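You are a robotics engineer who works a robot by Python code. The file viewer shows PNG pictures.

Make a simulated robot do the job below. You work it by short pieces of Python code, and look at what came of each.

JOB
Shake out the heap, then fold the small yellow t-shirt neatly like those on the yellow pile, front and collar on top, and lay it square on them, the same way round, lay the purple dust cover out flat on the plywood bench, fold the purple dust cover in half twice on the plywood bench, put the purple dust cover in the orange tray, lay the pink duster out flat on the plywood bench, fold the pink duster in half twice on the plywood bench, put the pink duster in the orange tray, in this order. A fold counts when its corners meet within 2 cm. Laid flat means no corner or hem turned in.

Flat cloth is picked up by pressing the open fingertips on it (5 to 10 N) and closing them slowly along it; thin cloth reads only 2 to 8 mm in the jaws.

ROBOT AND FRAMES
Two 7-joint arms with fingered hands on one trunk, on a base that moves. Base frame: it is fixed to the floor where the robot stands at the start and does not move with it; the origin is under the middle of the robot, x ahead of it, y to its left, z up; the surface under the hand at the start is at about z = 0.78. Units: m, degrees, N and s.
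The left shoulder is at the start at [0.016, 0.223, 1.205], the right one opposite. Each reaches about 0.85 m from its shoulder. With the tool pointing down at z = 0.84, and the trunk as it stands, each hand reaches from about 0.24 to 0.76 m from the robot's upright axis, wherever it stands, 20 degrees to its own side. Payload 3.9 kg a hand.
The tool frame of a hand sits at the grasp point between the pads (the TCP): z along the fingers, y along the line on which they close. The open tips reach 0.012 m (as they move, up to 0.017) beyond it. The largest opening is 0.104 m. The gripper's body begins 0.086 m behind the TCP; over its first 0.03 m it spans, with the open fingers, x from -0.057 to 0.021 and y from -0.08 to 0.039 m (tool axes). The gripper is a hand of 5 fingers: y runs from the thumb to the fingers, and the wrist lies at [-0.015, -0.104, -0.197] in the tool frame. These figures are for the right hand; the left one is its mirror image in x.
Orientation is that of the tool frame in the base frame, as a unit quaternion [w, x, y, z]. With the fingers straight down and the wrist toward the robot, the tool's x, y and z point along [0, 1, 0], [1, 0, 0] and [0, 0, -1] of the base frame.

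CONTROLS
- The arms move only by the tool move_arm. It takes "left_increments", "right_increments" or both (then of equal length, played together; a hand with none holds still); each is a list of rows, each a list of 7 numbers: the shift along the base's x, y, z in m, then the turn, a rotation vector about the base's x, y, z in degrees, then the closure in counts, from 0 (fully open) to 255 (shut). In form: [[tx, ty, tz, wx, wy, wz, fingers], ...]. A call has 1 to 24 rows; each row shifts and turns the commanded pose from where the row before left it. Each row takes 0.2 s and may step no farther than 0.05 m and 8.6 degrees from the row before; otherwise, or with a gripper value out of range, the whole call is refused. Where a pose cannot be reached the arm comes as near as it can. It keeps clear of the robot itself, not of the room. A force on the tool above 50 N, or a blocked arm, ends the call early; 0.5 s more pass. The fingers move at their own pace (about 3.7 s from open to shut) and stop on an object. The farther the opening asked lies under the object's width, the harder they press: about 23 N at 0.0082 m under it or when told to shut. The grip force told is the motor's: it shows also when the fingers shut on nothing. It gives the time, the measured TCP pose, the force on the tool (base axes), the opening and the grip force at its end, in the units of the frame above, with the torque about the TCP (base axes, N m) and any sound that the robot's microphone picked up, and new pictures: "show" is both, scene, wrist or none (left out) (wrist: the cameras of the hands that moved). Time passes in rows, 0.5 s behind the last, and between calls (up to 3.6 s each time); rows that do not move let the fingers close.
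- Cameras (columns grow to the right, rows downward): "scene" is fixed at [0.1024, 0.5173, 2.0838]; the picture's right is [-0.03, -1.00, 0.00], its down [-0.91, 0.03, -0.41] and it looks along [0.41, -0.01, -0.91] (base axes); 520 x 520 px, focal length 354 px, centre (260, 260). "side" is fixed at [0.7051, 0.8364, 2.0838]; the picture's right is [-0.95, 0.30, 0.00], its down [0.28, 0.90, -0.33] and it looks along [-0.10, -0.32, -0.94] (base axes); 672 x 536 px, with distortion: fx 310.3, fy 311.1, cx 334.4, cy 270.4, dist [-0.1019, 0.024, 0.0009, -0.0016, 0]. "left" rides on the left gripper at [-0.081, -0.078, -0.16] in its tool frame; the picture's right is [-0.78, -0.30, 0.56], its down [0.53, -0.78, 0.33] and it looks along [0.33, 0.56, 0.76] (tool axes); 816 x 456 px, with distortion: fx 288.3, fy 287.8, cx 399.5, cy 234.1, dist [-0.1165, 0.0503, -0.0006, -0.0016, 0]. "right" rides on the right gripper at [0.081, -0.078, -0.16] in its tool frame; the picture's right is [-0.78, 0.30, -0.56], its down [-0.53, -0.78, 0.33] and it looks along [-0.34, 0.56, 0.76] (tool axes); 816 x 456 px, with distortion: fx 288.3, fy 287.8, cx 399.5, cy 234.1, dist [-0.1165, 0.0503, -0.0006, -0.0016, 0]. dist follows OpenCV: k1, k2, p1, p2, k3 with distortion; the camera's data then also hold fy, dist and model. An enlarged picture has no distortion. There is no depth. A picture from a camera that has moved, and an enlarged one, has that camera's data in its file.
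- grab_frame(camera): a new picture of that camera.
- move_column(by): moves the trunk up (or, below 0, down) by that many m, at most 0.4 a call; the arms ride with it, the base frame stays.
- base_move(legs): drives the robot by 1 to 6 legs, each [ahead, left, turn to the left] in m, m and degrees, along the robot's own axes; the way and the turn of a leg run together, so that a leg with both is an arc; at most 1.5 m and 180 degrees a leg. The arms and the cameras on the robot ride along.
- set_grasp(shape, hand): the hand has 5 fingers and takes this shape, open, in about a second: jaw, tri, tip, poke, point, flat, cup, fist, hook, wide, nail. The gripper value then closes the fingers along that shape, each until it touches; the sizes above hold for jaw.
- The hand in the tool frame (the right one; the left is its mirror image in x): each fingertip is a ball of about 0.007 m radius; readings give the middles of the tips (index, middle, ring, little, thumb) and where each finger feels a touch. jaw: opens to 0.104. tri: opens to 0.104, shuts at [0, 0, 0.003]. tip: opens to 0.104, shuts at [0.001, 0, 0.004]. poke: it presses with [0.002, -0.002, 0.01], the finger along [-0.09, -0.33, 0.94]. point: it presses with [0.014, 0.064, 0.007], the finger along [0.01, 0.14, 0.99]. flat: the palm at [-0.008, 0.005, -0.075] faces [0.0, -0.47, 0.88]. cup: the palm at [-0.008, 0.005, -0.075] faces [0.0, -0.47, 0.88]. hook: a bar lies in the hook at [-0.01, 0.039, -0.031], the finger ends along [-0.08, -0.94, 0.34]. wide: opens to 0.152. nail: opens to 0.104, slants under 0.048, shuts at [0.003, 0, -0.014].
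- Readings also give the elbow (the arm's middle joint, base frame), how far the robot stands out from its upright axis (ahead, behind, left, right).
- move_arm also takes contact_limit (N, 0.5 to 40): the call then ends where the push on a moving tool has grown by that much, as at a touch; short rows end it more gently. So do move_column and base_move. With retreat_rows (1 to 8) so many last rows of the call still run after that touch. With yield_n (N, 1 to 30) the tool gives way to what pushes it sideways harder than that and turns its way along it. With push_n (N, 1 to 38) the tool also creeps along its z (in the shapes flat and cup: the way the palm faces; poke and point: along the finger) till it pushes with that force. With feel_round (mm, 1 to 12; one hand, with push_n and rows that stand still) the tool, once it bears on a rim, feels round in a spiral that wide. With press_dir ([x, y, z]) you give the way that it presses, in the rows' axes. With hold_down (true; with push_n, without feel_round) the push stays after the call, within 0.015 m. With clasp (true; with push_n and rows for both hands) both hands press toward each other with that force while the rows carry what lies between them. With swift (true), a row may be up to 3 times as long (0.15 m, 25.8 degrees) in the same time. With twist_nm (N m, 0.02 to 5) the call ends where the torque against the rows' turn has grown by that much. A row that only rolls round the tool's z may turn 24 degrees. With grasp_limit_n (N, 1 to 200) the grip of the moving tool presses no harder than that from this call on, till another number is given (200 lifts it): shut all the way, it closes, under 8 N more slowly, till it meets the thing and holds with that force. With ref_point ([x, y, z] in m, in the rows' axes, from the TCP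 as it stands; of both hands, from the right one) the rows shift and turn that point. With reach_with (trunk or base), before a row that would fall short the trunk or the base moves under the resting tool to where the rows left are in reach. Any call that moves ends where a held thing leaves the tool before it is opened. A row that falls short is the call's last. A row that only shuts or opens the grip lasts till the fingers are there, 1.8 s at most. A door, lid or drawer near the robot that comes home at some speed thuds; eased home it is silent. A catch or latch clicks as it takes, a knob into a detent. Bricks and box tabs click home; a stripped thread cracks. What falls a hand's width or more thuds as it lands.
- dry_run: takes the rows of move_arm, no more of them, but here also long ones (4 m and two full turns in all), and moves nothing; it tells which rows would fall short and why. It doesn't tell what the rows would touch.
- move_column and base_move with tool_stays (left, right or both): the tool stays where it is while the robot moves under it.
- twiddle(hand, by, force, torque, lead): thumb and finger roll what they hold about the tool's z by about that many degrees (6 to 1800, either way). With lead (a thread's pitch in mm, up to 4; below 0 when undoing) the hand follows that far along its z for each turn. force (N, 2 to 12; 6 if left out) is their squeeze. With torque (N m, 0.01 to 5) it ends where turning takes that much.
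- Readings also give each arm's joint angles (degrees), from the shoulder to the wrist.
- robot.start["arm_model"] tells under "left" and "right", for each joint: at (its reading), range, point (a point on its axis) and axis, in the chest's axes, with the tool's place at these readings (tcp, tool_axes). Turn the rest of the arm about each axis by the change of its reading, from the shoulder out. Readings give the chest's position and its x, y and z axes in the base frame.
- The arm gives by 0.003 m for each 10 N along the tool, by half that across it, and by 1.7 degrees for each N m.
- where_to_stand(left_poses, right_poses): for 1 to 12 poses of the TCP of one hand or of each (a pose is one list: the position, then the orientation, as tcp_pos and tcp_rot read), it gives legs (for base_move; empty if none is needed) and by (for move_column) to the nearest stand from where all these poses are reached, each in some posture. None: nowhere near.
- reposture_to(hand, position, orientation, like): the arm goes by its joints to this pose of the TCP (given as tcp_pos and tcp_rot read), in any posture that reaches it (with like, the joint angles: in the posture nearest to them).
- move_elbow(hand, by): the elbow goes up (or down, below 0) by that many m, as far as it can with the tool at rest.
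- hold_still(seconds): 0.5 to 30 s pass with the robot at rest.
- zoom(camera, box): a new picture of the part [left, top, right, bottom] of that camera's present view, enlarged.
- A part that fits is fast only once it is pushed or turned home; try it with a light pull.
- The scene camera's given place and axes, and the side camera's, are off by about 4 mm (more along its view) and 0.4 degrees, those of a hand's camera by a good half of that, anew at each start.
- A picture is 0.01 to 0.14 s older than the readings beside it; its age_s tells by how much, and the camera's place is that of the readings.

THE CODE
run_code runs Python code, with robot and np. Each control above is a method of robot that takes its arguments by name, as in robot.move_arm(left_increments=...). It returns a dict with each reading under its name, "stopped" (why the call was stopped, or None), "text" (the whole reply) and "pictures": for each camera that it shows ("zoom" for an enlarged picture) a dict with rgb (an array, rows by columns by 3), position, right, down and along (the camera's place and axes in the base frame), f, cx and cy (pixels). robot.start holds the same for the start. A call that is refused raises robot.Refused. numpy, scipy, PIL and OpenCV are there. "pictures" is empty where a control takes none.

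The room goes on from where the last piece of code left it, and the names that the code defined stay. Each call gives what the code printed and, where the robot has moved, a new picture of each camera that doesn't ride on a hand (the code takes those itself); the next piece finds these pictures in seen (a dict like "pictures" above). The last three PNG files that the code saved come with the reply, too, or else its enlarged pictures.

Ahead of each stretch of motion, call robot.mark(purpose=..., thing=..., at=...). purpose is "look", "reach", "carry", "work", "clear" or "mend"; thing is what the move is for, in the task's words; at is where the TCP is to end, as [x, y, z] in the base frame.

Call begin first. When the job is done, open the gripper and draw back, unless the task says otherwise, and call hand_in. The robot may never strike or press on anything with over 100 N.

Request:
begin()

```text
The code runs in /workdir/runs/start0.
clock: 0.0
left_tcp_pos: [0.3102, 0.4049, 0.9803]
left_tcp_rot: [0.001, 0.708, 0.706, 0.001]
left_wrist_force: [0.0, 0.0, 0.0]
left_ft_torque: [0.0, 0.0, 0.0]
left_width: 0.1037
left_gripper_force: 0.1
left_shape: jaw
left_fingertips: [[-0.0065, 0.0578, 0.0029], [0.0112, 0.0591, 0.0038], [0.0284, 0.0597, 0.0002], [0.0431, 0.0575, -0.0182], [0.0003, -0.0593, 0.0022]]
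left_joint angles: [-18.4, 49.6, 39.8, 136.3, 58.8, -89.9, 15.2]
left_elbow: [-0.038, 0.481, 1.009]
right_tcp_pos: [0.5276, 0.0825, 0.9799]
right_tcp_rot: [-0.001, 0.707, 0.707, -0.001]
right_wrist_force: [0.0, 0.0, 0.0]
right_ft_torque: [0.0, 0.0, 0.0]
right_width: 0.1037
right_gripper_force: 0.1
right_shape: jaw
right_fingertips: [[0.0056, 0.0582, 0.0026], [-0.0112, 0.0584, 0.0039], [-0.0278, 0.0586, -0.0007], [-0.0432, 0.0577, -0.0192], [0.0001, -0.0585, 0.0022]]
right_joint angles: [91.8, 4.0, -95.6, 82.7, -125.6, 78.8, -95.8]
right_elbow: [0.344, -0.226, 1.206]
trunk travel left (down, up): [-0.319, 0.072]
robot x, y, heading: [-0.0003, -0.0007, 0.1]
stands out: [0.6, 0.36, 0.56, 0.28]
chest position: [-0.0236, 0.0025, 1.205]
chest axes: [[0.9998, 0.0, -0.0207], [0.0, 1.0, -0.0021], [0.0207, 0.0021, 0.9998]]
at 0 s; pictures: scene, side
```

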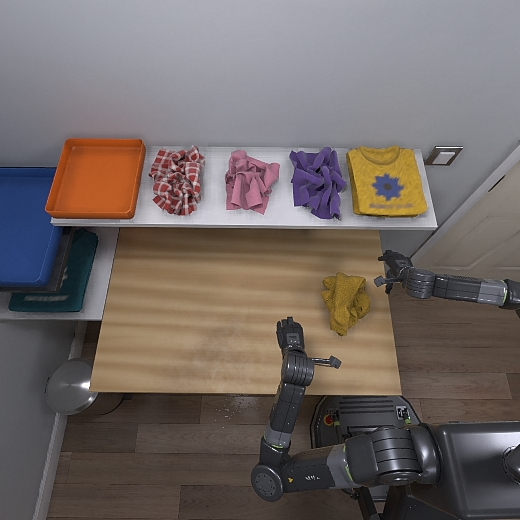

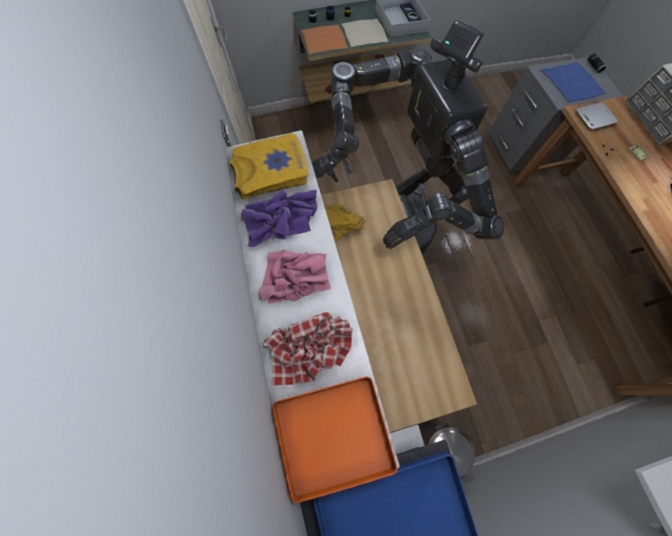

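```python
import json
print({k:(v if k not in('pictures',) else list(v.keys())) for k,v in robot.start.items() if k!='text'})
print([m for m in dir(robot) if not m.startswith('_')])
for c in robot.start['pictures']:
    print(c,{k:v for k,v in robot.start['pictures'][c].items() if k!='rgb'})
z1=robot.zoom(camera='scene',box=[335,130,445,240])
z2=robot.zoom(camera='scene',box=[300,255,400,355])
z3=robot.zoom(camera='scene',box=[210,125,360,235])
print({k:v for k,v in z1['pictures']['zoom'].items() if k!='rgb'}, z1['pictures']['zoom']['rgb'].shape)
```

```text
{'stopped': None, 'clock': 0.0, 'left_tcp_pos': [0.3102, 0.4049, 0.9803], 'left_tcp_rot': [0.001, 0.708, 0.706, 0.001], 'left_wrist_force': [0.0, 0.0, 0.0], 'left_ft_torque': [0.0, 0.0, 0.0], 'left_width': 0.1037, 'left_gripper_force': 0.1, 'left_shape': 'jaw', 'left_fingertips': [[-0.0065, 0.0578, 0.0029], [0.0112, 0.0591, 0.0038], [0.0284, 0.0597, 0.0002], [0.0431, 0.0575, -0.0182], [0.0003, -0.0593, 0.0022]], 'left_joint angles': [-18.4, 49.6, 39.8, 136.3, 58.8, -89.9, 15.2], 'left_elbow': [-0.038, 0.481, 1.009], 'right_tcp_pos': [0.5276, 0.0825, 0.9799], 'right_tcp_rot': [-0.001, 0.707, 0.707, -0.001], 'right_wrist_force': [0.0, 0.0, 0.0], 'right_ft_torque': [0.0, 0.0, 0.0], 'right_width': 0.1037, 'right_gripper_force': 0.1, 'right_shape': 'jaw', 'right_fingertips': [[0.0056, 0.0582, 0.0026], [-0.0112, 0.0584, 0.0039], [-0.0278, 0.0586, -0.0007], [-0.0432, 0.0577, -0.0192], [0.0001, -0.0585, 0.0022]], 'right_joint angles': [91.8, 4.0, -95.6, 82.7, -125.6, 78.8, -95.8], 'right_elbow': [0.344, -0.226, 1.206], 'trunk travel left (down, up)': [-0.319, 0.072], 'robot x, y, heading': [-0.0003, -0.0007, 0.1], 'stands out': [0.6, 0.36, 0.56, 0.28], 'chest position': [-0.0236, 0.0025, 1.205], 'chest axes': [[0.9998, 0.0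, -0.0207], [0.0, 1.0, -0.0021], [0.0207, 0.0021, 0.9998]], 'pictures': ['scene', 'right', 'left', 'side'], 'arm_model': {'left': {'at': [-18.45, 49.57, 39.83, 136.33, 58.83, -89.94, 15.17], 'range': [[-66.0, 170.0], [-23.0, 147.0], [-147.0, 147.0], [2.0, 144.0], [-164.0, 164.0], [-115.0, 115.0], [-172.0, 172.0]], 'point': [[0.0395, 0.151, 0.0009], [0.0395, 0.2205, 0.0011], [0.0193, 0.2955, -0.0592], [-0.01, 0.4786, -0.1955], [0.0733, 0.4695, -0.1431], [0.2291, 0.415, -0.0205], [0.2632, 0.4152, -0.0637]], 'axis': [[0.0, -1.0, -0.0021], [0.9487, 0.0007, -0.3161], [0.205, -0.7625, 0.6137], [0.423, -0.4964, -0.7581], [-0.7577, 0.265, -0.5963], [-0.2062, -0.9642, -0.1665], [-0.6199, -0.0029, 0.7847]], 'slides': [False, False, False, False, False, False, False], 'tcp': [0.338, 0.4008, -0.2154], 'tool_axes': [[0.001, 1.0, 0.0045], [0.9997, -0.0011, 0.0228], [0.0228, 0.0045, -0.9997]]}, 'right': {'at': [91.76, 3.99, -95.57, 82.74, -125.64, 78.84, -95.76], 'range': [[-66.0, 170.0], [-23.0, 147.0], [-147.0, 147.0], [2.0, 144.0], [-164.0, 164.0], [-115.0, 115.0], [-172.0, 172.0]], 'point': [[0.0395, -0.1561, 0.0003], [0.0395, -0.2256, 0.0001], [0.1375, -0.2324, 0.0032], [0.3676, -0.2285, 0.0084], [0.4063, -0.138, 0.0007], [0.447, 0.0628, -0.0174], [0.481, 0.0629, -0.0607]], 'axis': [[0.0, -1.0, -0.0021], [0.031, 0.0021, -0.9995], [0.9971, -0.0697, 0.0308], [-0.0241, 0.0947, 0.9952], [0.1977, 0.9763, -0.0881], [-0.7824, 0.103, -0.6143], [0.6177, 0.0022, -0.7864]], 'slides': [False, False, False, False, False, False, False], 'tcp': [0.5554, 0.0784, -0.2125], 'tool_axes': [[0.0008, 1.0, 0.0034], [0.9998, -0.0008, 0.0201], [0.0201, 0.0034, -0.9998]]}}}
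['Refused', 'start']
scene {'position': array([0.1024, 0.5173, 2.0838]), 'right': array([-0.032 , -0.9995,  0.    ]), 'down': array([-0.9131,  0.0292, -0.4066]), 'along': array([ 0.4064, -0.013 , -0.9136]), 'f': 354.5, 'cx': 260.0, 'cy': 260.0, 'age_s': 0.057}
right {'position': array([0.4506, 0.1635, 1.1397]), 'right': array([ 0.2976, -0.7757,  0.5565]), 'down': array([-0.7772, -0.5353, -0.3307]), 'along': array([ 0.5544, -0.3341, -0.7622]), 'f': 288.3, 'cx': 399.5, 'cy': 234.1, 'fy': 287.8, 'dist': array([-0.1165,  0.0503, -0.0006, -0.0016,  0.    ]), 'model': 'radial', 'age_s': 0.019}
left {'position': array([0.2323, 0.3242, 1.1397]), 'right': array([-0.2951, -0.7759, -0.5576]), 'down': array([-0.7769,  0.5346, -0.3326]), 'along': array([ 0.5563,  0.335 , -0.7605]), 'f': 288.3, 'cx': 399.5, 'cy': 234.1, 'fy': 287.8, 'dist': array([-0.1165,  0.0503, -0.0006, -0.0016,  0.    ]), 'model': 'radial', 'age_s': 0.026}
side {'position': array([0.7051, 0.8364, 2.0838]), 'right': array([-0.9539,  0.3   ,  0.    ]), 'down': array([ 0.283 ,  0.9   , -0.3316]), 'along': array([-0.0995, -0.3163, -0.9434]), 'f': 310.3, 'cx': 334.4, 'cy': 270.4, 'fy': 311.1, 'dist': array([-0.1019,  0.024 ,  0.0009, -0.0016,  0.    ]), 'model': 'radial', 'age_s': 0.104}
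{'position': array([0.1024, 0.5173, 2.0838]), 'right': array([-0.032 , -0.9995,  0.    ]), 'down': array([-0.9131,  0.0292, -0.4066]), 'along': array([ 0.4064, -0.013 , -0.9136]), 'f': 1675.7, 'cx': -354.5, 'cy': 614.5, 'age_s': 0.057} (520, 520, 3)
at 0 s; pictures: 002_zoom.png, 003_zoom.png, 004_zoom.png
```

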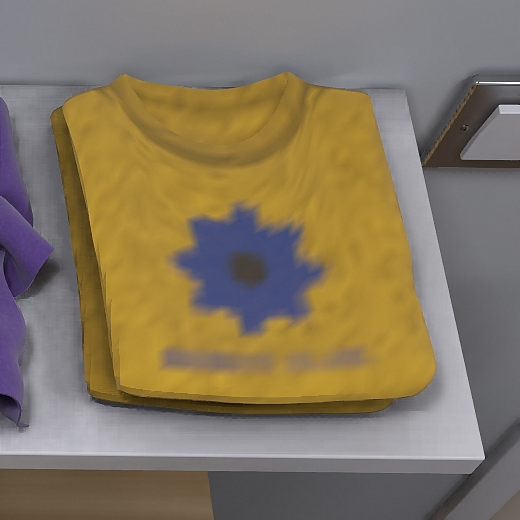

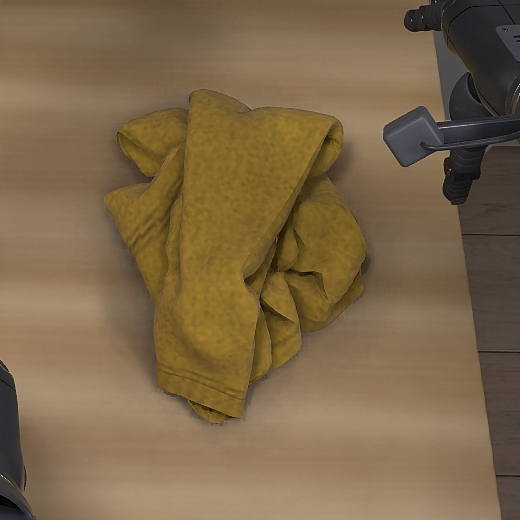

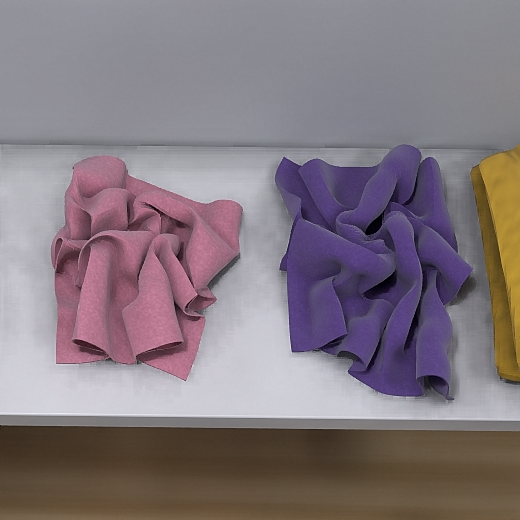

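```python
import cv2, os
from PIL import Image
from scipy.spatial.transform import Rotation as Rot
np.set_printoptions(precision=4,suppress=True,linewidth=160)
def ray(P,u,v):
    f=P['f'];fy=P.get('fy',f)
    if 'dist' in P and P['dist'] is not None:
        K=np.array([[f,0,P['cx']],[0,fy,P['cy']],[0,0,1.]])
        x,y=cv2.undistortPointsIter(np.array([[[u,v]]],float),K,np.array(P['dist'],float),None,None,(3,100,1e-9))[0,0]
    else: x=(u-P['cx'])/f;y=(v-P['cy'])/fy
    d=np.array(P['along'])+x*np.array(P['right'])+y*np.array(P['down'])
    return np.array(P['position']),d/np.linalg.norm(d)
def onz(P,u,v,z):
    o,d=ray(P,u,v);return o+d*(z-o[2])/d[2]
def proj(P,X):
    X=np.asarray(X,float);d=X-np.array(P['position'])
    zz=d@np.array(P['along']);x=d@np.array(P['right'])/zz;y=d@np.array(P['down'])/zz
    if 'dist' in P and P['dist'] is not None:
        k1,k2,p1,p2,k3=P['dist'];r2=x*x+y*y;s=1+k1*r2+k2*r2*r2+k3*r2**3
        x,y=x*s+2*p1*x*y+p2*(r2+2*x*x),y*s+p1*(r2+2*y*y)+2*p2*x*y
    return np.stack([P['cx']+P['f']*x,P['cy']+P.get('fy',P['f'])*y],-1)
def tri(*obs):
    A=np.zeros((3,3));b=np.zeros(3);R=[]
    for P,u,v in obs:
        o,d=ray(P,u,v);M=np.eye(3)-np.outer(d,d);A+=M;b+=M@o;R.append((M,o))
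    X=np.linalg.solve(A,b);return X,[round(float(np.linalg.norm(M@(X-o))),4) for M,o in R]
def save(a,name): Image.fromarray(np.ascontiguousarray(a).astype(np.uint8)).save(name)
def zoom(cam,box): return robot.zoom(camera=cam,box=[int(b) for b in box])['pictures']['zoom']
def grab(cam): return robot.grab_frame(camera=cam)['pictures'][cam]
S0=robot.start['pictures']['scene'];D0=robot.start['pictures']['side']
print(tri((S0,400,394),(D0,393,180)),tri((S0,90,391),(D0,475,405)))
print(tri((S0,437,227),(D0,302,131)))
for uv in [(400,394),(90,391),(379,230),(120,228)]: print(onz(S0,*uv,0.78))
a=zoom('side',[215,115,345,255]); b=zoom('side',[255,360,415,520]); c=zoom('scene',[35,120,165,250])
save(robot.start['pictures']['left']['rgb'],'l.png');save(robot.start['pictures']['right']['rgb'],'r.png')
save(np.hstack([cv2.resize(a['rgb'],(int(a['rgb'].shape[1]*600/a['rgb'].shape[0]),600)),cv2.resize(b['rgb'],(600,600)),cv2.resize(c['rgb'],(600,600))]),'z.png')
print(a['rgb'].shape,b['rgb'].shape,c['rgb'].shape)
```

```text
(array([0.1588, 0.0496, 0.8185]), [0.0027, 0.0027]) (array([0.2036, 1.1068, 0.7807]), [0.0051, 0.0051])
(array([0.567 , 0.0142, 1.2282]), [0.0002, 0.0002])
[0.1618 0.0327 0.78  ]
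[0.2057 1.102  0.78  ]
[ 0.8037 -0.0032  0.78  ]
[0.848  1.0809 0.78  ]
(538, 672, 3) (538, 672, 3) (520, 520, 3)
at 0 s; pictures: l.png, r.png, z.png
```

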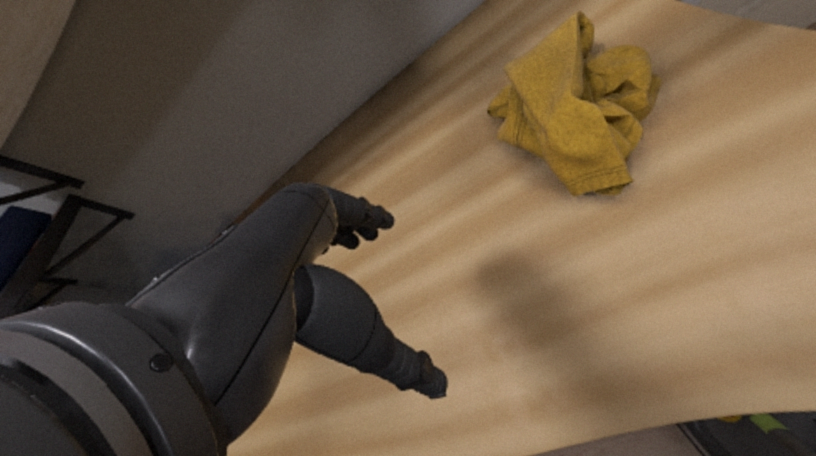

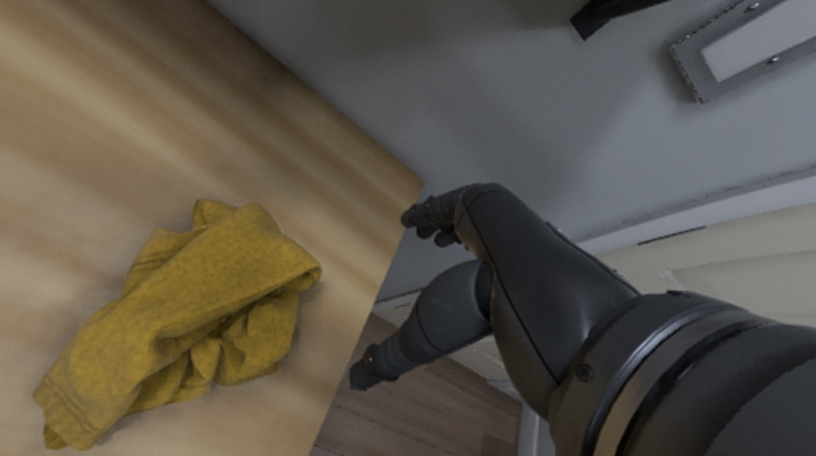

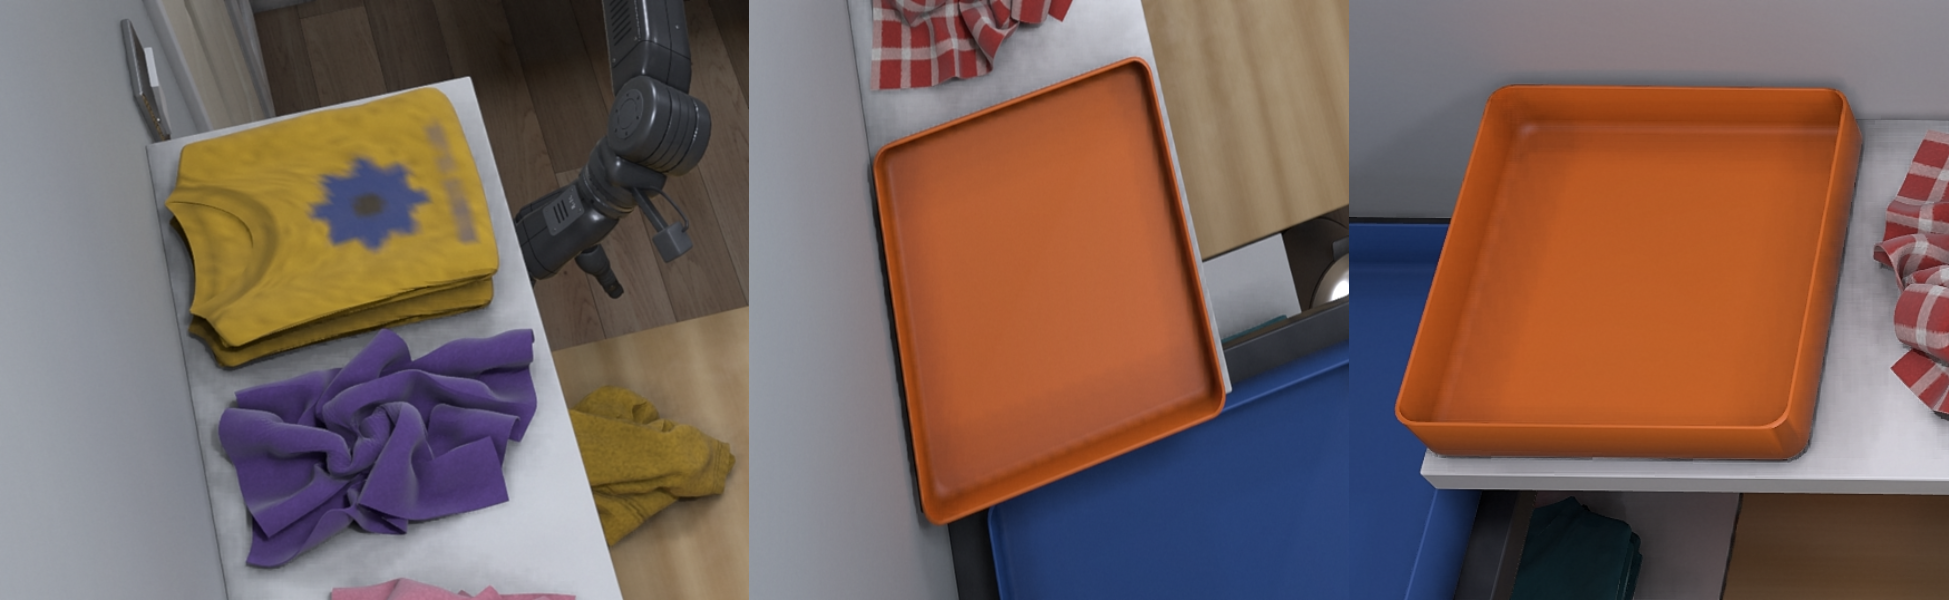

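```python
Z1=z1['pictures']['zoom'];Z2=z2['pictures']['zoom'];Z3=z3['pictures']['zoom']
s=538/600
def A(u,v): return (a,u*s,v*s)
def B(u,v): return (b,(u-749)*672/600,v*s)
def C(u,v): return (c,(u-1349)*520/600,v*520/600)
print('shelf front right',tri((Z1,484,458),A(470,77)))
print('shelf back right',tri((Z1,405,89),A(147,143)))
print('flower',tri((Z1,247,269),A(368,205)))
print('collar R',tri((Z1,289,72),A(166,202)))
print('collar L',tri((Z1,124,73),A(193,313)))
print('pile near L',tri((Z1,117,390),A(497,268)))
print('pile near R',tri((Z1,432,390),A(440,90)))
print('pile far R',tri((Z1,368,93),A(183,147)))
print('pile far L',tri((Z1,64,105),A(226,346)))
print('tray near R',tri(C(1782,422),B(1145,60)))
print('tray near L',tri(C(1400,418),B(1224,410)))
print('tray far R',tri(C(1840,92),B(877,153)))
print('tray far L',tri(C(1495,89),B(930,520)))
print('shelf front L',tri(C(1421,473),B(1231,390)))
def ortho(P,x0,x1,y0,y1,z,res=0.001,grid=0.05):
    # picture: up=+x, right=-y
    xs=np.arange(x1,x0,-res);ys=np.arange(y1,y0,-res)
    X,Y=np.meshgrid(xs,ys,indexing='ij')
    pts=np.stack([X,Y,np.full_like(X,z)],-1)
    uv=proj(P,pts).astype(np.float32)
    beh=((pts-P['position'])@P['along'])<0.02
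    uv[beh]=-10
    im=cv2.remap(np.ascontiguousarray(P['rgb']),uv[...,0],uv[...,1],cv2.INTER_CUBIC)
    if grid:
        ov=im.copy()
        for x in np.arange(np.ceil(x0/grid)*grid,x1,grid):
            r=int(round((x1-x)/res));cv2.line(ov,(0,r),(im.shape[1],r),(255,255,255),1)
        for y in np.arange(np.ceil(y0/grid)*grid,y1,grid):
            cc=int(round((y1-y)/res));cv2.line(ov,(cc,0),(cc,im.shape[0]),(255,255,255),1)
        im=cv2.addWeighted(im,0.75,ov,0.25,0)
        for x in np.arange(np.ceil(x0/grid)*grid,x1,grid):
            r=int(round((x1-x)/res));cv2.putText(im,'%.2f'%x,(2,r-2),0,0.4,(0,255,255),1,cv2.LINE_AA)
        for y in np.arange(np.ceil(y0/grid)*grid,y1,grid):
            cc=int(round((y1-y)/res));cv2.putText(im,'%.2f'%y,(cc+2,12),0,0.4,(0,255,255),1,cv2.LINE_AA)
    return im
def zoom_on(cam,P0,x0,x1,y0,y1,z):
    pts=np.array([[x,y,z] for x in (x0,x1) for y in (y0,y1)])
    uv=proj(P0,pts);lo=uv.min(0);hi=uv.max(0);H,W=P0['rgb'].shape[:2]
    return zoom(cam,[max(0,lo[0]-1),max(0,lo[1]-1),min(W,hi[0]+2),min(H,hi[1]+2)])
save(ortho(Z1,0.55,0.88,0.0,0.3,1.25,0.0005),'o1.png')
sc=zoom('scene',[80,190,420,420])
save(ortho(sc,0.1,0.9,-0.05,1.2,0.78,0.001,0.1),'o2.png')
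```

```text
shelf front right (array([0.5673, 0.013 , 1.2285]), [0.0004, 0.0004])
shelf back right (array([ 0.8415, -0.0008,  1.228 ]), [0.0007, 0.0007])
flower (array([0.6823, 0.1413, 1.2593]), [0.0006, 0.0006])
collar R (array([0.8338, 0.0864, 1.2548]), [0.0002, 0.0002])
collar L (array([0.8345, 0.1926, 1.2552]), [0.0015, 0.0015])
pile near L (array([0.6016, 0.2301, 1.2604]), [0.0015, 0.0015])
pile near R (array([0.5984, 0.0474, 1.2566]), [0.0018, 0.0018])
pile far R (array([0.8097, 0.0437, 1.2614]), [0.0002, 0.0002])
pile far L (array([0.8155, 0.2301, 1.2521]), [0.0015, 0.0015])
tray near R (array([0.6192, 0.8574, 1.2654]), [0.0038, 0.0038])
tray near L (array([0.6309, 1.0835, 1.2632]), [0.0046, 0.0046])
tray far R (array([0.8668, 0.8468, 1.2665]), [0.0015, 0.0015])
tray far L (array([0.878, 1.071, 1.265]), [0.002, 0.002])
shelf front L (array([0.6165, 1.0872, 1.225 ]), [0.0032, 0.0032])
at 0 s; pictures: o1.png, o2.png
```

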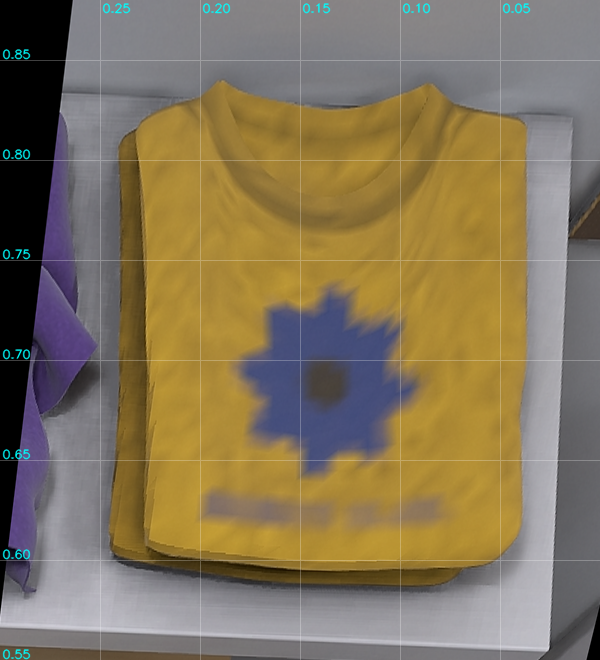

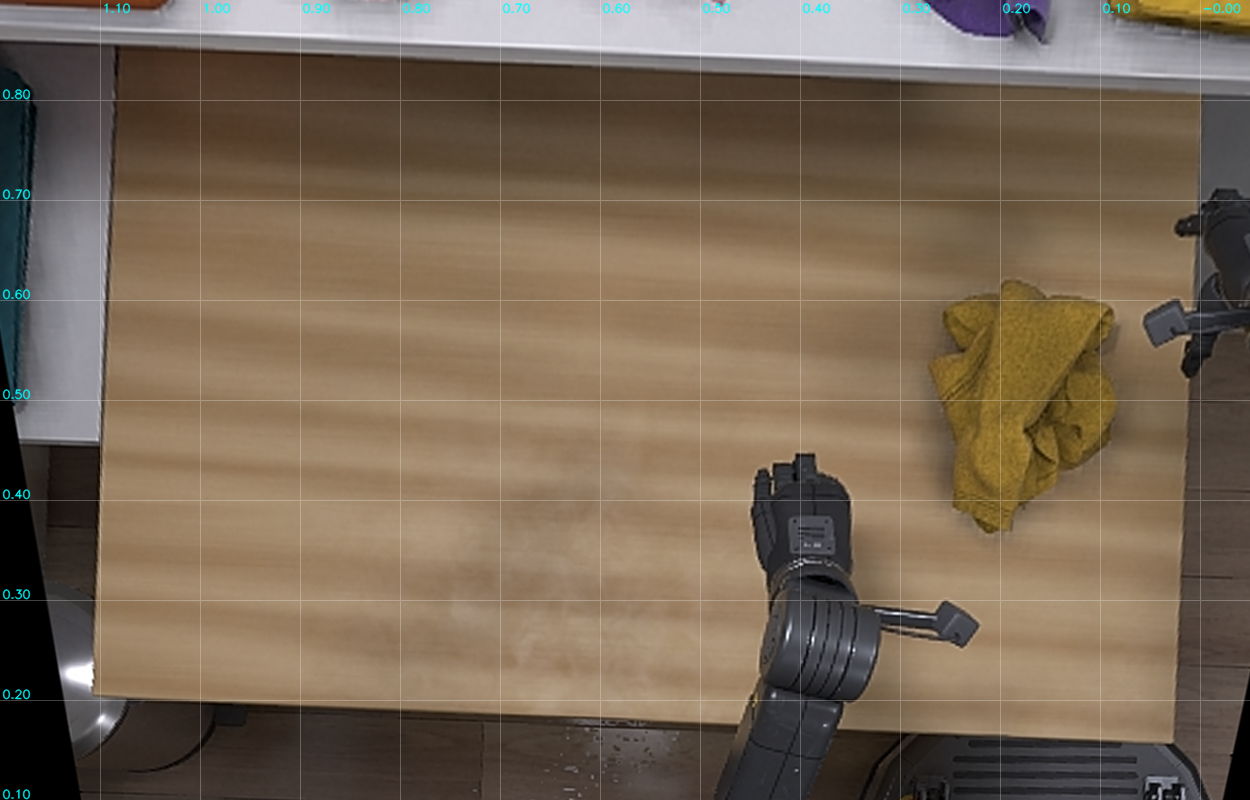

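```python
h1=zoom('scene',[305,262,390,347])
h2=zoom('left',[470,0,680,205])
h3=zoom('right',[20,185,335,456])
for h,n in((h1,'h1'),(h2,'h2'),(h3,'h3')):
    im=h['rgb'].astype(float)
    im=np.clip(im*1.45,0,255)
    save(cv2.resize(im,None,fx=1.7,fy=1.7,interpolation=cv2.INTER_CUBIC).clip(0,255),n+'.png');print(h['rgb'].shape)
r=robot.dry_run(left_increments=[[0.1,0,-0.1,0,0,0,0]])
print(r)
```

```text
(520, 520, 3)
(453, 816, 3)
(453, 816, 3)
{'stopped': None, 'text': 'every row is in reach\nleft fingertips at the last pose, as now bent (base frame): [[0.468, 0.398, 0.879], [0.469, 0.415, 0.878], [0.47, 0.432, 0.882], [0.467, 0.447, 0.901], [0.351, 0.404, 0.879]]', 'every row is in reach': '', 'left fingertips at the last pose, as now bent (base frame)': [[0.468, 0.398, 0.879], [0.469, 0.415, 0.878], [0.47, 0.432, 0.882], [0.467, 0.447, 0.901], [0.351, 0.404, 0.879]], 'pictures': {}}
at 0 s; pictures: scene, side, h1.png, h2.png, h3.png
```

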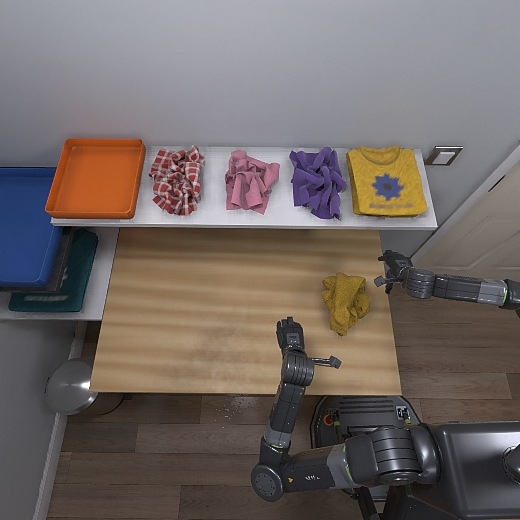

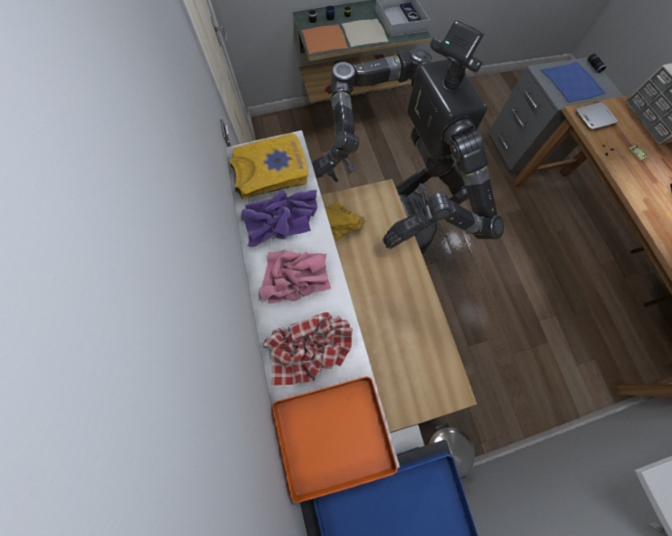

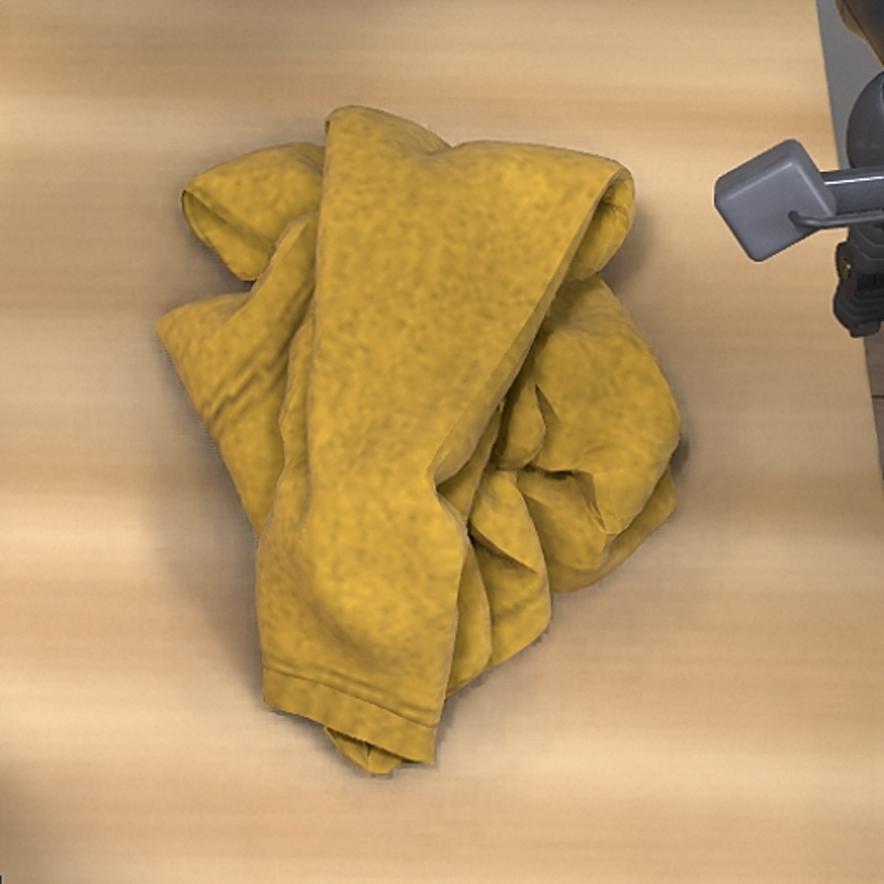

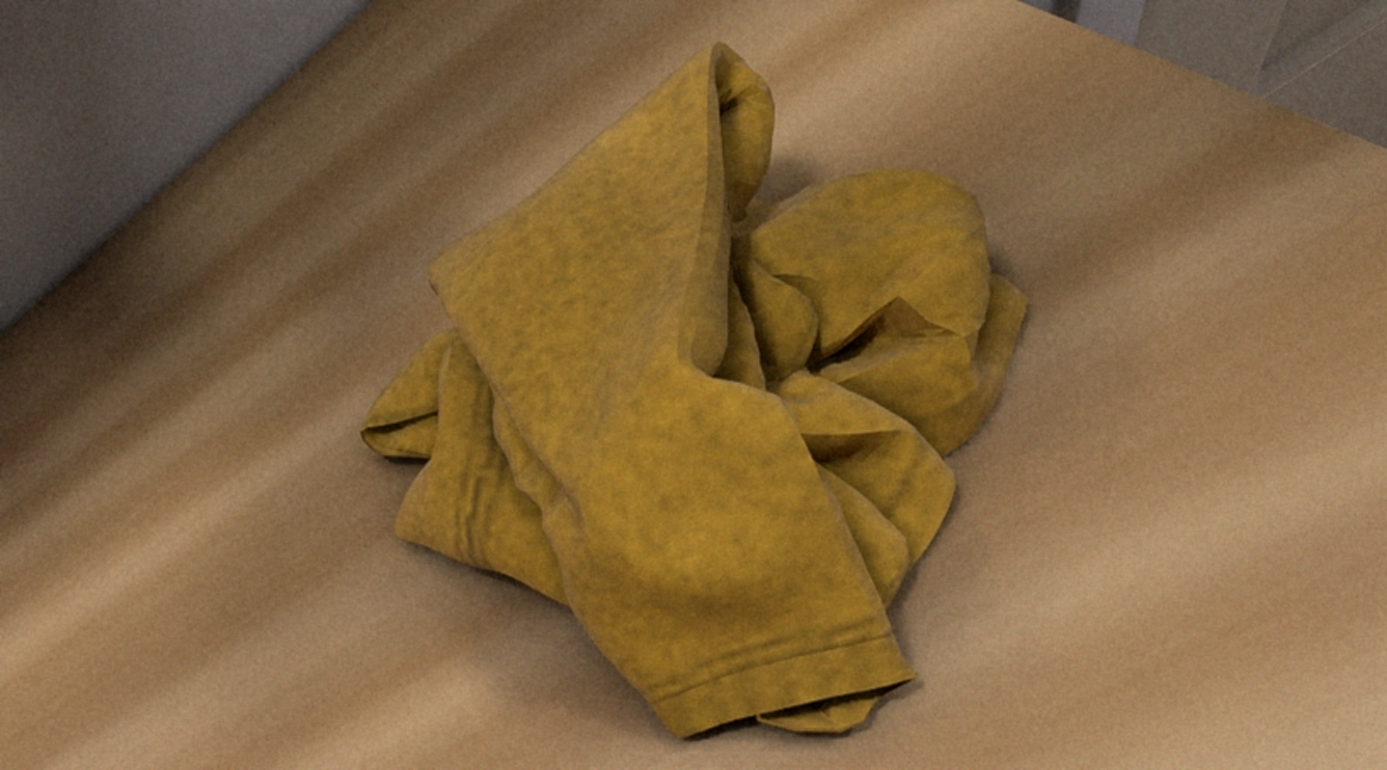

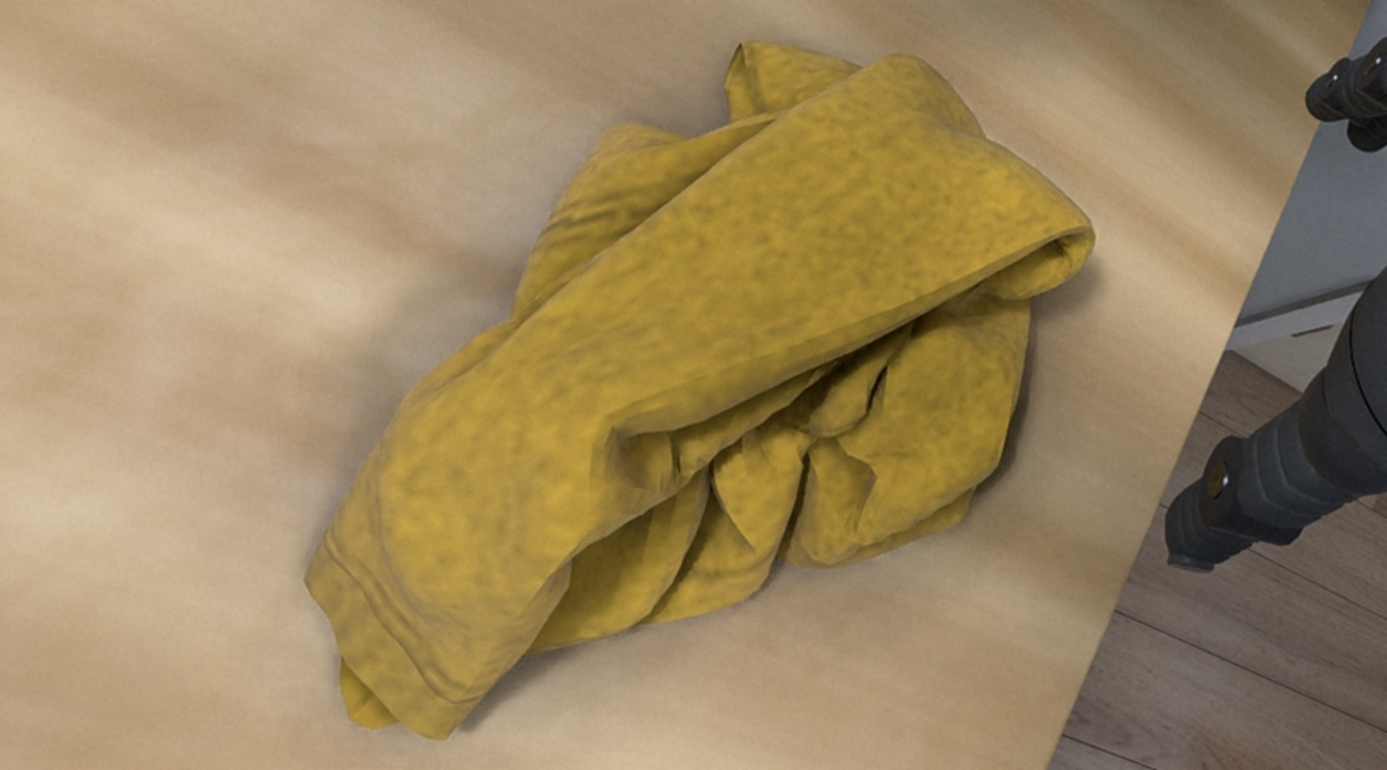

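```python
def H1(u,v):return (h1,u/1.7,v/1.7)
def H2(u,v):return (h2,u/1.7,v/1.7)
def H3(u,v):return (h3,u/1.7,v/1.7)
print('cuff L',tri(H1(264,708),H2(683,738),H3(305,580)))
print('cuff R',tri(H1(434,764),H2(915,678),H3(447,740)))
print('armpit',tri(H1(432,478),H2(684,362),H3(608,436)))
print('far left loop',tri(H1(183,195),H2(362,432),H3(742,43)))
print('right corner',tri(H1(677,507),H2(1028,303),H3(963,523)))
print('far right',tri(H1(622,168),H2(716,43),H3(1092,225)))
print('shoulder?',tri(H1(262,545),H2(545,515),H3(400,405)))
print('far top',tri(H1(335,112),H2(432,268),H3(895,55)))
AM=robot.start['arm_model']
def fk(side,q,full=False):
    m=AM[side];R=np.eye(3);t=np.zeros(3);pts=[];axs=[]
    for i in range(7):
        a=np.array(m['axis'][i]);p=np.array(m['point'][i]);a=a/np.linalg.norm(a)
        pts.append(R@p+t);axs.append(R@a)
        Ri=Rot.from_rotvec(a*np.radians(q[i]-m['at'][i])).as_matrix()
        t=R@(p-Ri@p)+t;R=R@Ri
    P=R@np.array(m['tcp'])+t;T=R@np.array(m['tool_axes']).T
    return (P,T,np.array(pts),np.array(axs)) if full else (P,T)
ST=dict(robot.start)
def chest(st=None):
    st=st or ST;return np.array(st['chest position']),np.array(st['chest axes']).T
def q2R(q): return Rot.from_quat([q[1],q[2],q[3],q[0]]).as_matrix()
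def R2q(R): x,y,z,w=Rot.from_matrix(R).as_quat();return [float(w),float(x),float(y),float(z)]
for sd in('left','right'):
    P,T=fk(sd,ST[sd+'_joint angles']);cp,cR=chest();print(cR@P+cp, ST[sd+'_tcp_pos'],cR.T@P+cp)
    print(cR@T)
```

```text
cuff L (array([0.3911, 0.2452, 0.7757]), [0.0014, 0.0016, 0.0027])
cuff R (array([0.3676, 0.1894, 0.7828]), [0.0011, 0.0013, 0.0023])
armpit (array([0.4487, 0.1981, 0.8676]), [0.0016, 0.0034, 0.0038])
far left loop (array([0.5837, 0.2582, 0.7916]), [0.0024, 0.0032, 0.0025])
right corner (array([0.461 , 0.0857, 0.7761]), [0.002, 0.0017, 0.0028])
far right (array([0.5663, 0.1115, 0.852 ]), [0.0022, 0.003, 0.0032])
shoulder? (array([0.439 , 0.2474, 0.847 ]), [0.0104, 0.0094, 0.0089])
far top (array([0.599 , 0.2065, 0.8264]), [0.0003, 0.0022, 0.0019])
[0.3103 0.403  0.982 ] [0.3102, 0.4049, 0.9803] [0.3192 0.4039 0.9977]
[[ 0.0006  1.      0.0031]
 [ 1.     -0.0005  0.0025]
 [ 0.0025  0.0031 -1.    ]]
[0.5276 0.0803 0.981 ] [0.5276, 0.0825, 0.9799] [0.5364 0.0812 1.0043]
[[ 0.0008  1.     -0.0005]
 [ 1.     -0.0007  0.0011]
 [ 0.001  -0.0005 -1.    ]]
at 0 s; pictures: none, as the robot has not moved
```

```python
R0=np.array([[0,1,0],[1,0,0],[0,0,-1.]]).T
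def ori(yaw=0,pitch=0,roll=0):
    return Rot.from_euler('z',yaw,degrees=True).as_matrix()@Rot.from_euler('y',-pitch,degrees=True).as_matrix()@Rot.from_euler('x',roll,degrees=True).as_matrix()@R0
def ypr(R):
    e=Rot.from_matrix(R@R0.T).as_euler('ZYX',degrees=True);return np.array([e[0],-e[1],e[2]])
GR={'left':0,'right':0}
LOG=[]
def upd(r,pr=True):
    global ST
    for k,v in r.items():
        if k not in('pictures','text'): ST[k]=v
    LOG.append(r.get('text'))
    if pr: rep(r)
    return r
def pose(sd): return np.array(ST[sd+'_tcp_pos'],float),q2R(ST[sd+'_tcp_rot'])
def rep(r=None):
    if r is not None and r.get('stopped'): print('STOPPED:',r['stopped'])
    if r is not None:
        known=('clock','left_','right_','trunk travel','robot x','stands out','chest')
        for ln in r['text'].split('\n'):
            if not ln.startswith(known) or 'touch' in ln or 'feel' in ln: print('  |',ln)
    for sd in('left','right'):
        p,R=pose(sd)
        print(' ',sd[0].upper(),p,'ypr',np.round(ypr(R)),'F',ST[sd+'_wrist_force'],'w',ST[sd+'_width'],'g',ST[sd+'_gripper_force'],'q',np.round(ST[sd+'_joint angles']).astype(int).tolist(),'el',ST[sd+'_elbow'])
    print('  t',ST['clock'],'base',ST['robot x, y, heading'],'chest',ST['chest position'])
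def cnt(w): return int(round(np.clip(255*(1-w/0.104),0,255)))
def ik(sd,p,R,q0,ch=None,iters=200,k0=0.02):
    cp,cR=ch or chest();pt=cR.T@(np.array(p)-cp);Rt=cR.T@R
    rg=np.array(AM[sd]['range']);q=np.array(q0,float);mid=rg.mean(1);hw=(rg[:,1]-rg[:,0])/2
    for it in range(iters):
        P,T,pts,axs=fk(sd,q,True)
        e=np.r_[pt-P,0.25*Rot.from_matrix(Rt@T.T).as_rotvec()]
        J=np.vstack([np.cross(axs,P-pts).T,0.25*axs.T])
        Ji=J.T@np.linalg.inv(J@J.T+1e-4*np.eye(6))
        g=-k0*((q-mid)/hw)**3
        dq=Ji@e+((np.eye(7)-np.linalg.pinv(J)@J)@g if it<iters-15 else 0)
        n=np.abs(dq).max()
        if n>0.2:dq*=0.2/n
        q=np.clip(q+np.degrees(dq),rg[:,0]+1,rg[:,1]-1)
    P,T,pts,axs=fk(sd,q,True)
    return q,float(np.linalg.norm(pt-P)),float(np.degrees(Rot.from_matrix(Rt@T.T).magnitude())),(cR@pts.T).T+cp
def mkrows(sd,wps,start=None):
    """wps: list of (pos,R,grip,nrows); None keeps the value"""
    p,R=start or pose(sd);g=GR[sd];rows=[]
    for wp in wps:
        p1=p if wp[0] is None else np.array(wp[0],float);R1=R if wp[1] is None else wp[1]
        g1=g if wp[2] is None else wp[2];n=wp[3]
        dv=np.degrees(Rot.from_matrix(R1@R.T).as_rotvec())
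        for i in range(n): rows.append([*map(float,(p1-p)/n),*map(float,dv/n),int(g1)])
        p,R,g=p1,R1,g1
    return rows
def need(sd,wps,step=0.04,ang=8.0,start=None):
    p,R=start or pose(sd);ns=[]
    for wp in wps:
        p1=p if wp[0] is None else np.array(wp[0],float);R1=R if wp[1] is None else wp[1]
        ns.append(max(1,int(np.ceil(np.linalg.norm(p1-p)/step-1e-9)),int(np.ceil(np.degrees(Rot.from_matrix(R1@R.T).magnitude())/ang-1e-9)),wp[3] if len(wp)>3 else 1));p,R=p1,R1
    return ns
def plan(L=None,Rr=None,step=0.04,ang=8.0,startL=None,startR=None):
    w={'left':L,'right':Rr};w={k:v for k,v in w.items() if v};s0={'left':startL,'right':startR}
    ns=np.max([need(k,v,step,ang,s0[k]) for k,v in w.items()],0)
    return {k+'_increments':mkrows(k,[(x[0],x[1],x[2],int(n)) for x,n in zip(v,ns)],s0[k]) for k,v in w.items()}
def run(rows,pr=True,**kw):
    n=len(next(iter(rows.values())));nc=int(np.ceil(n/24));sz=int(np.ceil(n/nc))
    for i in range(0,n,sz):
        part={k:v[i:i+sz] for k,v in rows.items()}
        r=upd(robot.move_arm(**part,**kw),False)
        for k,v in part.items(): GR[k.split('_')[0]]=v[-1][6]
        if r.get('stopped'): break
    if pr: rep(r)
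    return r
def go(L=None,Rr=None,step=0.04,ang=8.0,pr=True,**kw): return run(plan(L,Rr,step,ang),pr,**kw)
def dry(L=None,Rr=None):
    rows=plan(L,Rr,step=10,ang=170);t=robot.dry_run(**rows)['text']
    print('\n'.join(l for l in t.split('\n') if 'fingertips at' not in l))
def mark(purpose,thing,at): robot.mark(purpose=purpose,thing=thing,at=[round(float(x),3) for x in at])
# predicted postures with the base at y=0.5
ch=(np.array([-0.0,0.5,1.205]),np.eye(3))
for nm,q0 in(('now',ST['right_joint angles']),('mirror',[-18,50,-40,136,-59,-90,-15])):
    q=q0
    for p,o in(([0.53,0.58,0.98],(0,0)),([0.45,0.4,0.95],(30,0)),([0.39,0.24,0.9],(60,0)),([0.39,0.24,0.785],(60,0)),([0.39,0.3,1.1],(45,25)),([0.40,0.4,1.38],(30,60)),([0.40,0.3,1.3],(0,60)),([0.27,0.3,0.8],(0,0))):
        q,e,a_,pts=ik('right',p,ori(*o),q,ch);print(nm,p,o,np.round(q),round(e,3),round(a_,1),pts[3])
```

```text
now [0.53, 0.58, 0.98] (0, 0) [  99.    3. -106.   87. -118.   73.  -87.] 0.0 0.0 [0.3643 0.2778 1.2522]
now [0.45, 0.4, 0.95] (30, 0) [  88.   47. -100.  123. -128.   58. -122.] 0.0 0.0 [0.2779 0.049  1.1944]
now [0.39, 0.24, 0.9] (60, 0) [  62.   77.  -79.  118.  -88.   44. -171.] 0.023 34.6 [ 0.1239 -0.04    1.1635]
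now [0.39, 0.24, 0.785] (60, 0) [  61.   69.  -97.  107.  -91.   27. -171.] 0.028 40.9 [ 0.1573 -0.0245  1.1377]
now [0.39, 0.3, 1.1] (45, 25) [  73.   89.  -65.  139.  -92.   34. -171.] 0.0 0.6 [ 0.0646 -0.0529  1.2054]
now [0.4, 0.4, 1.38] (30, 60) [ 104.   59.  -54.  140. -131.   62. -112.] 0.0 0.0 [0.2116 0.0005 1.2608]
now [0.4, 0.3, 1.3] (0, 60) [ 107.   68.  -69.  143. -151.   92.  -98.] 0.092 14.6 [ 0.1722 -0.0221  1.2522]
now [0.27, 0.3, 0.8] (0, 0) [  83.   44. -146.  143. -163.   84.  -52.] 0.053 17.5 [0.2773 0.0533 1.1573]
mirror [0.53, 0.58, 0.98] (0, 0) [  52.   -9.  -48.   87.    6. -104.   50.] 0.0 0.0 [0.3019 0.3383 1.0186]
mirror [0.45, 0.4, 0.95] (30, 0) [ 48.  39. -52. 123.  44. -83.  35.] 0.0 0.0 [0.2439 0.0811 1.0361]
mirror [0.39, 0.24, 0.9] (60, 0) [ 31.  73. -44. 119.  87. -53. -26.] 0.0 0.0 [ 0.1063 -0.0355  1.1202]
mirror [0.39, 0.24, 0.785] (60, 0) [ 20.  65. -47. 108.  80. -43. -35.] 0.0 0.0 [ 0.1058 -0.0154  1.0661]
mirror [0.39, 0.3, 1.1] (45, 25) [ 31.  88. -23. 138.  88. -35.   8.] 0.0 0.0 [ 0.0657 -0.0527  1.1968]
mirror [0.4, 0.4, 1.38] (30, 60) [ 91.  52. -38. 140.  49. -71.  60.] 0.0 0.0 [0.2514 0.0244 1.2225]
mirror [0.4, 0.3, 1.3] (0, 60) [ 89.  63. -50. 143.  28. -97.  74.] 0.087 14.5 [ 0.201  -0.0112  1.2149]
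mirror [0.27, 0.3, 0.8] (0, 0) [ 13.  61. -69. 142.  -6. -78.  81.] 0.0 0.0 [ 0.084  -0.0041  1.0373]
at 0 s; pictures: none, as the robot has not moved
```

```python
mark('reach','small yellow t-shirt',[0.43,0.56,0.98])
r=upd(robot.base_move(legs=[[-0.11,0.50,-2.4]]))
print(r['text'])
```

```text
L [0.2264 0.9026 0.9808] ypr [-2.  0.  0.] F [0.2, 0.4, -0.1] w 0.1037 g 0.0 q [-18, 50, 40, 136, 59, -90, 15] el [-0.118, 0.994, 1.009]
  R [0.4305 0.5716 0.9799] ypr [-2. -0. -0.] F [0.1, -0.3, 0.2] w 0.1037 g 0.1 q [92, 4, -96, 83, -126, 79, -96] el [0.234, 0.272, 1.206]
  t 3.5 base [-0.0992, 0.5097, -2.5] chest [-0.1236, 0.5145, 1.205]
clock: 3.5
left_tcp_pos: [0.2264, 0.9026, 0.9808]
left_tcp_rot: [0.0, 0.722, 0.692, 0.001]
left_wrist_force: [0.2, 0.4, -0.1]
left_ft_torque: [-0.05, 0.02, -0.04]
left_width: 0.1037
left_gripper_force: 0.0
left_shape: jaw
left_fingertips: [[-0.0065, 0.0578, 0.0029], [0.0112, 0.0591, 0.0038], [0.0284, 0.0597, 0.0002], [0.0431, 0.0575, -0.0182], [0.0003, -0.0593, 0.0022]]
left_joint angles: [-18.3, 49.7, 39.6, 136.4, 58.8, -90.0, 15.4]
left_elbow: [-0.118, 0.994, 1.009]
right_tcp_pos: [0.4305, 0.5716, 0.9799]
right_tcp_rot: [-0.001, 0.722, 0.692, -0.001]
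right_wrist_force: [0.1, -0.3, 0.2]
right_ft_torque: [0.03, 0.01, 0.01]
right_width: 0.1037
right_gripper_force: 0.1
right_shape: jaw
right_fingertips: [[0.0056, 0.0582, 0.0026], [-0.0112, 0.0584, 0.0039], [-0.0278, 0.0586, -0.0007], [-0.0432, 0.0577, -0.0192], [0.0001, -0.0585, 0.0022]]
right_joint angles: [91.8, 4.1, -95.6, 82.8, -125.6, 78.8, -95.8]
right_elbow: [0.234, 0.272, 1.206]
trunk travel left (down, up): [-0.319, 0.072]
robot x, y, heading: [-0.0992, 0.5097, -2.5]
stands out: [0.6, 0.36, 0.56, 0.29]
chest position: [-0.1236, 0.5145, 1.205]
chest axes: [[0.999, -0.0402, -0.0211], [0.0402, 0.9992, -0.0012], [0.0211, 0.0003, 0.9998]]
at 4 s; pictures: scene, side
```

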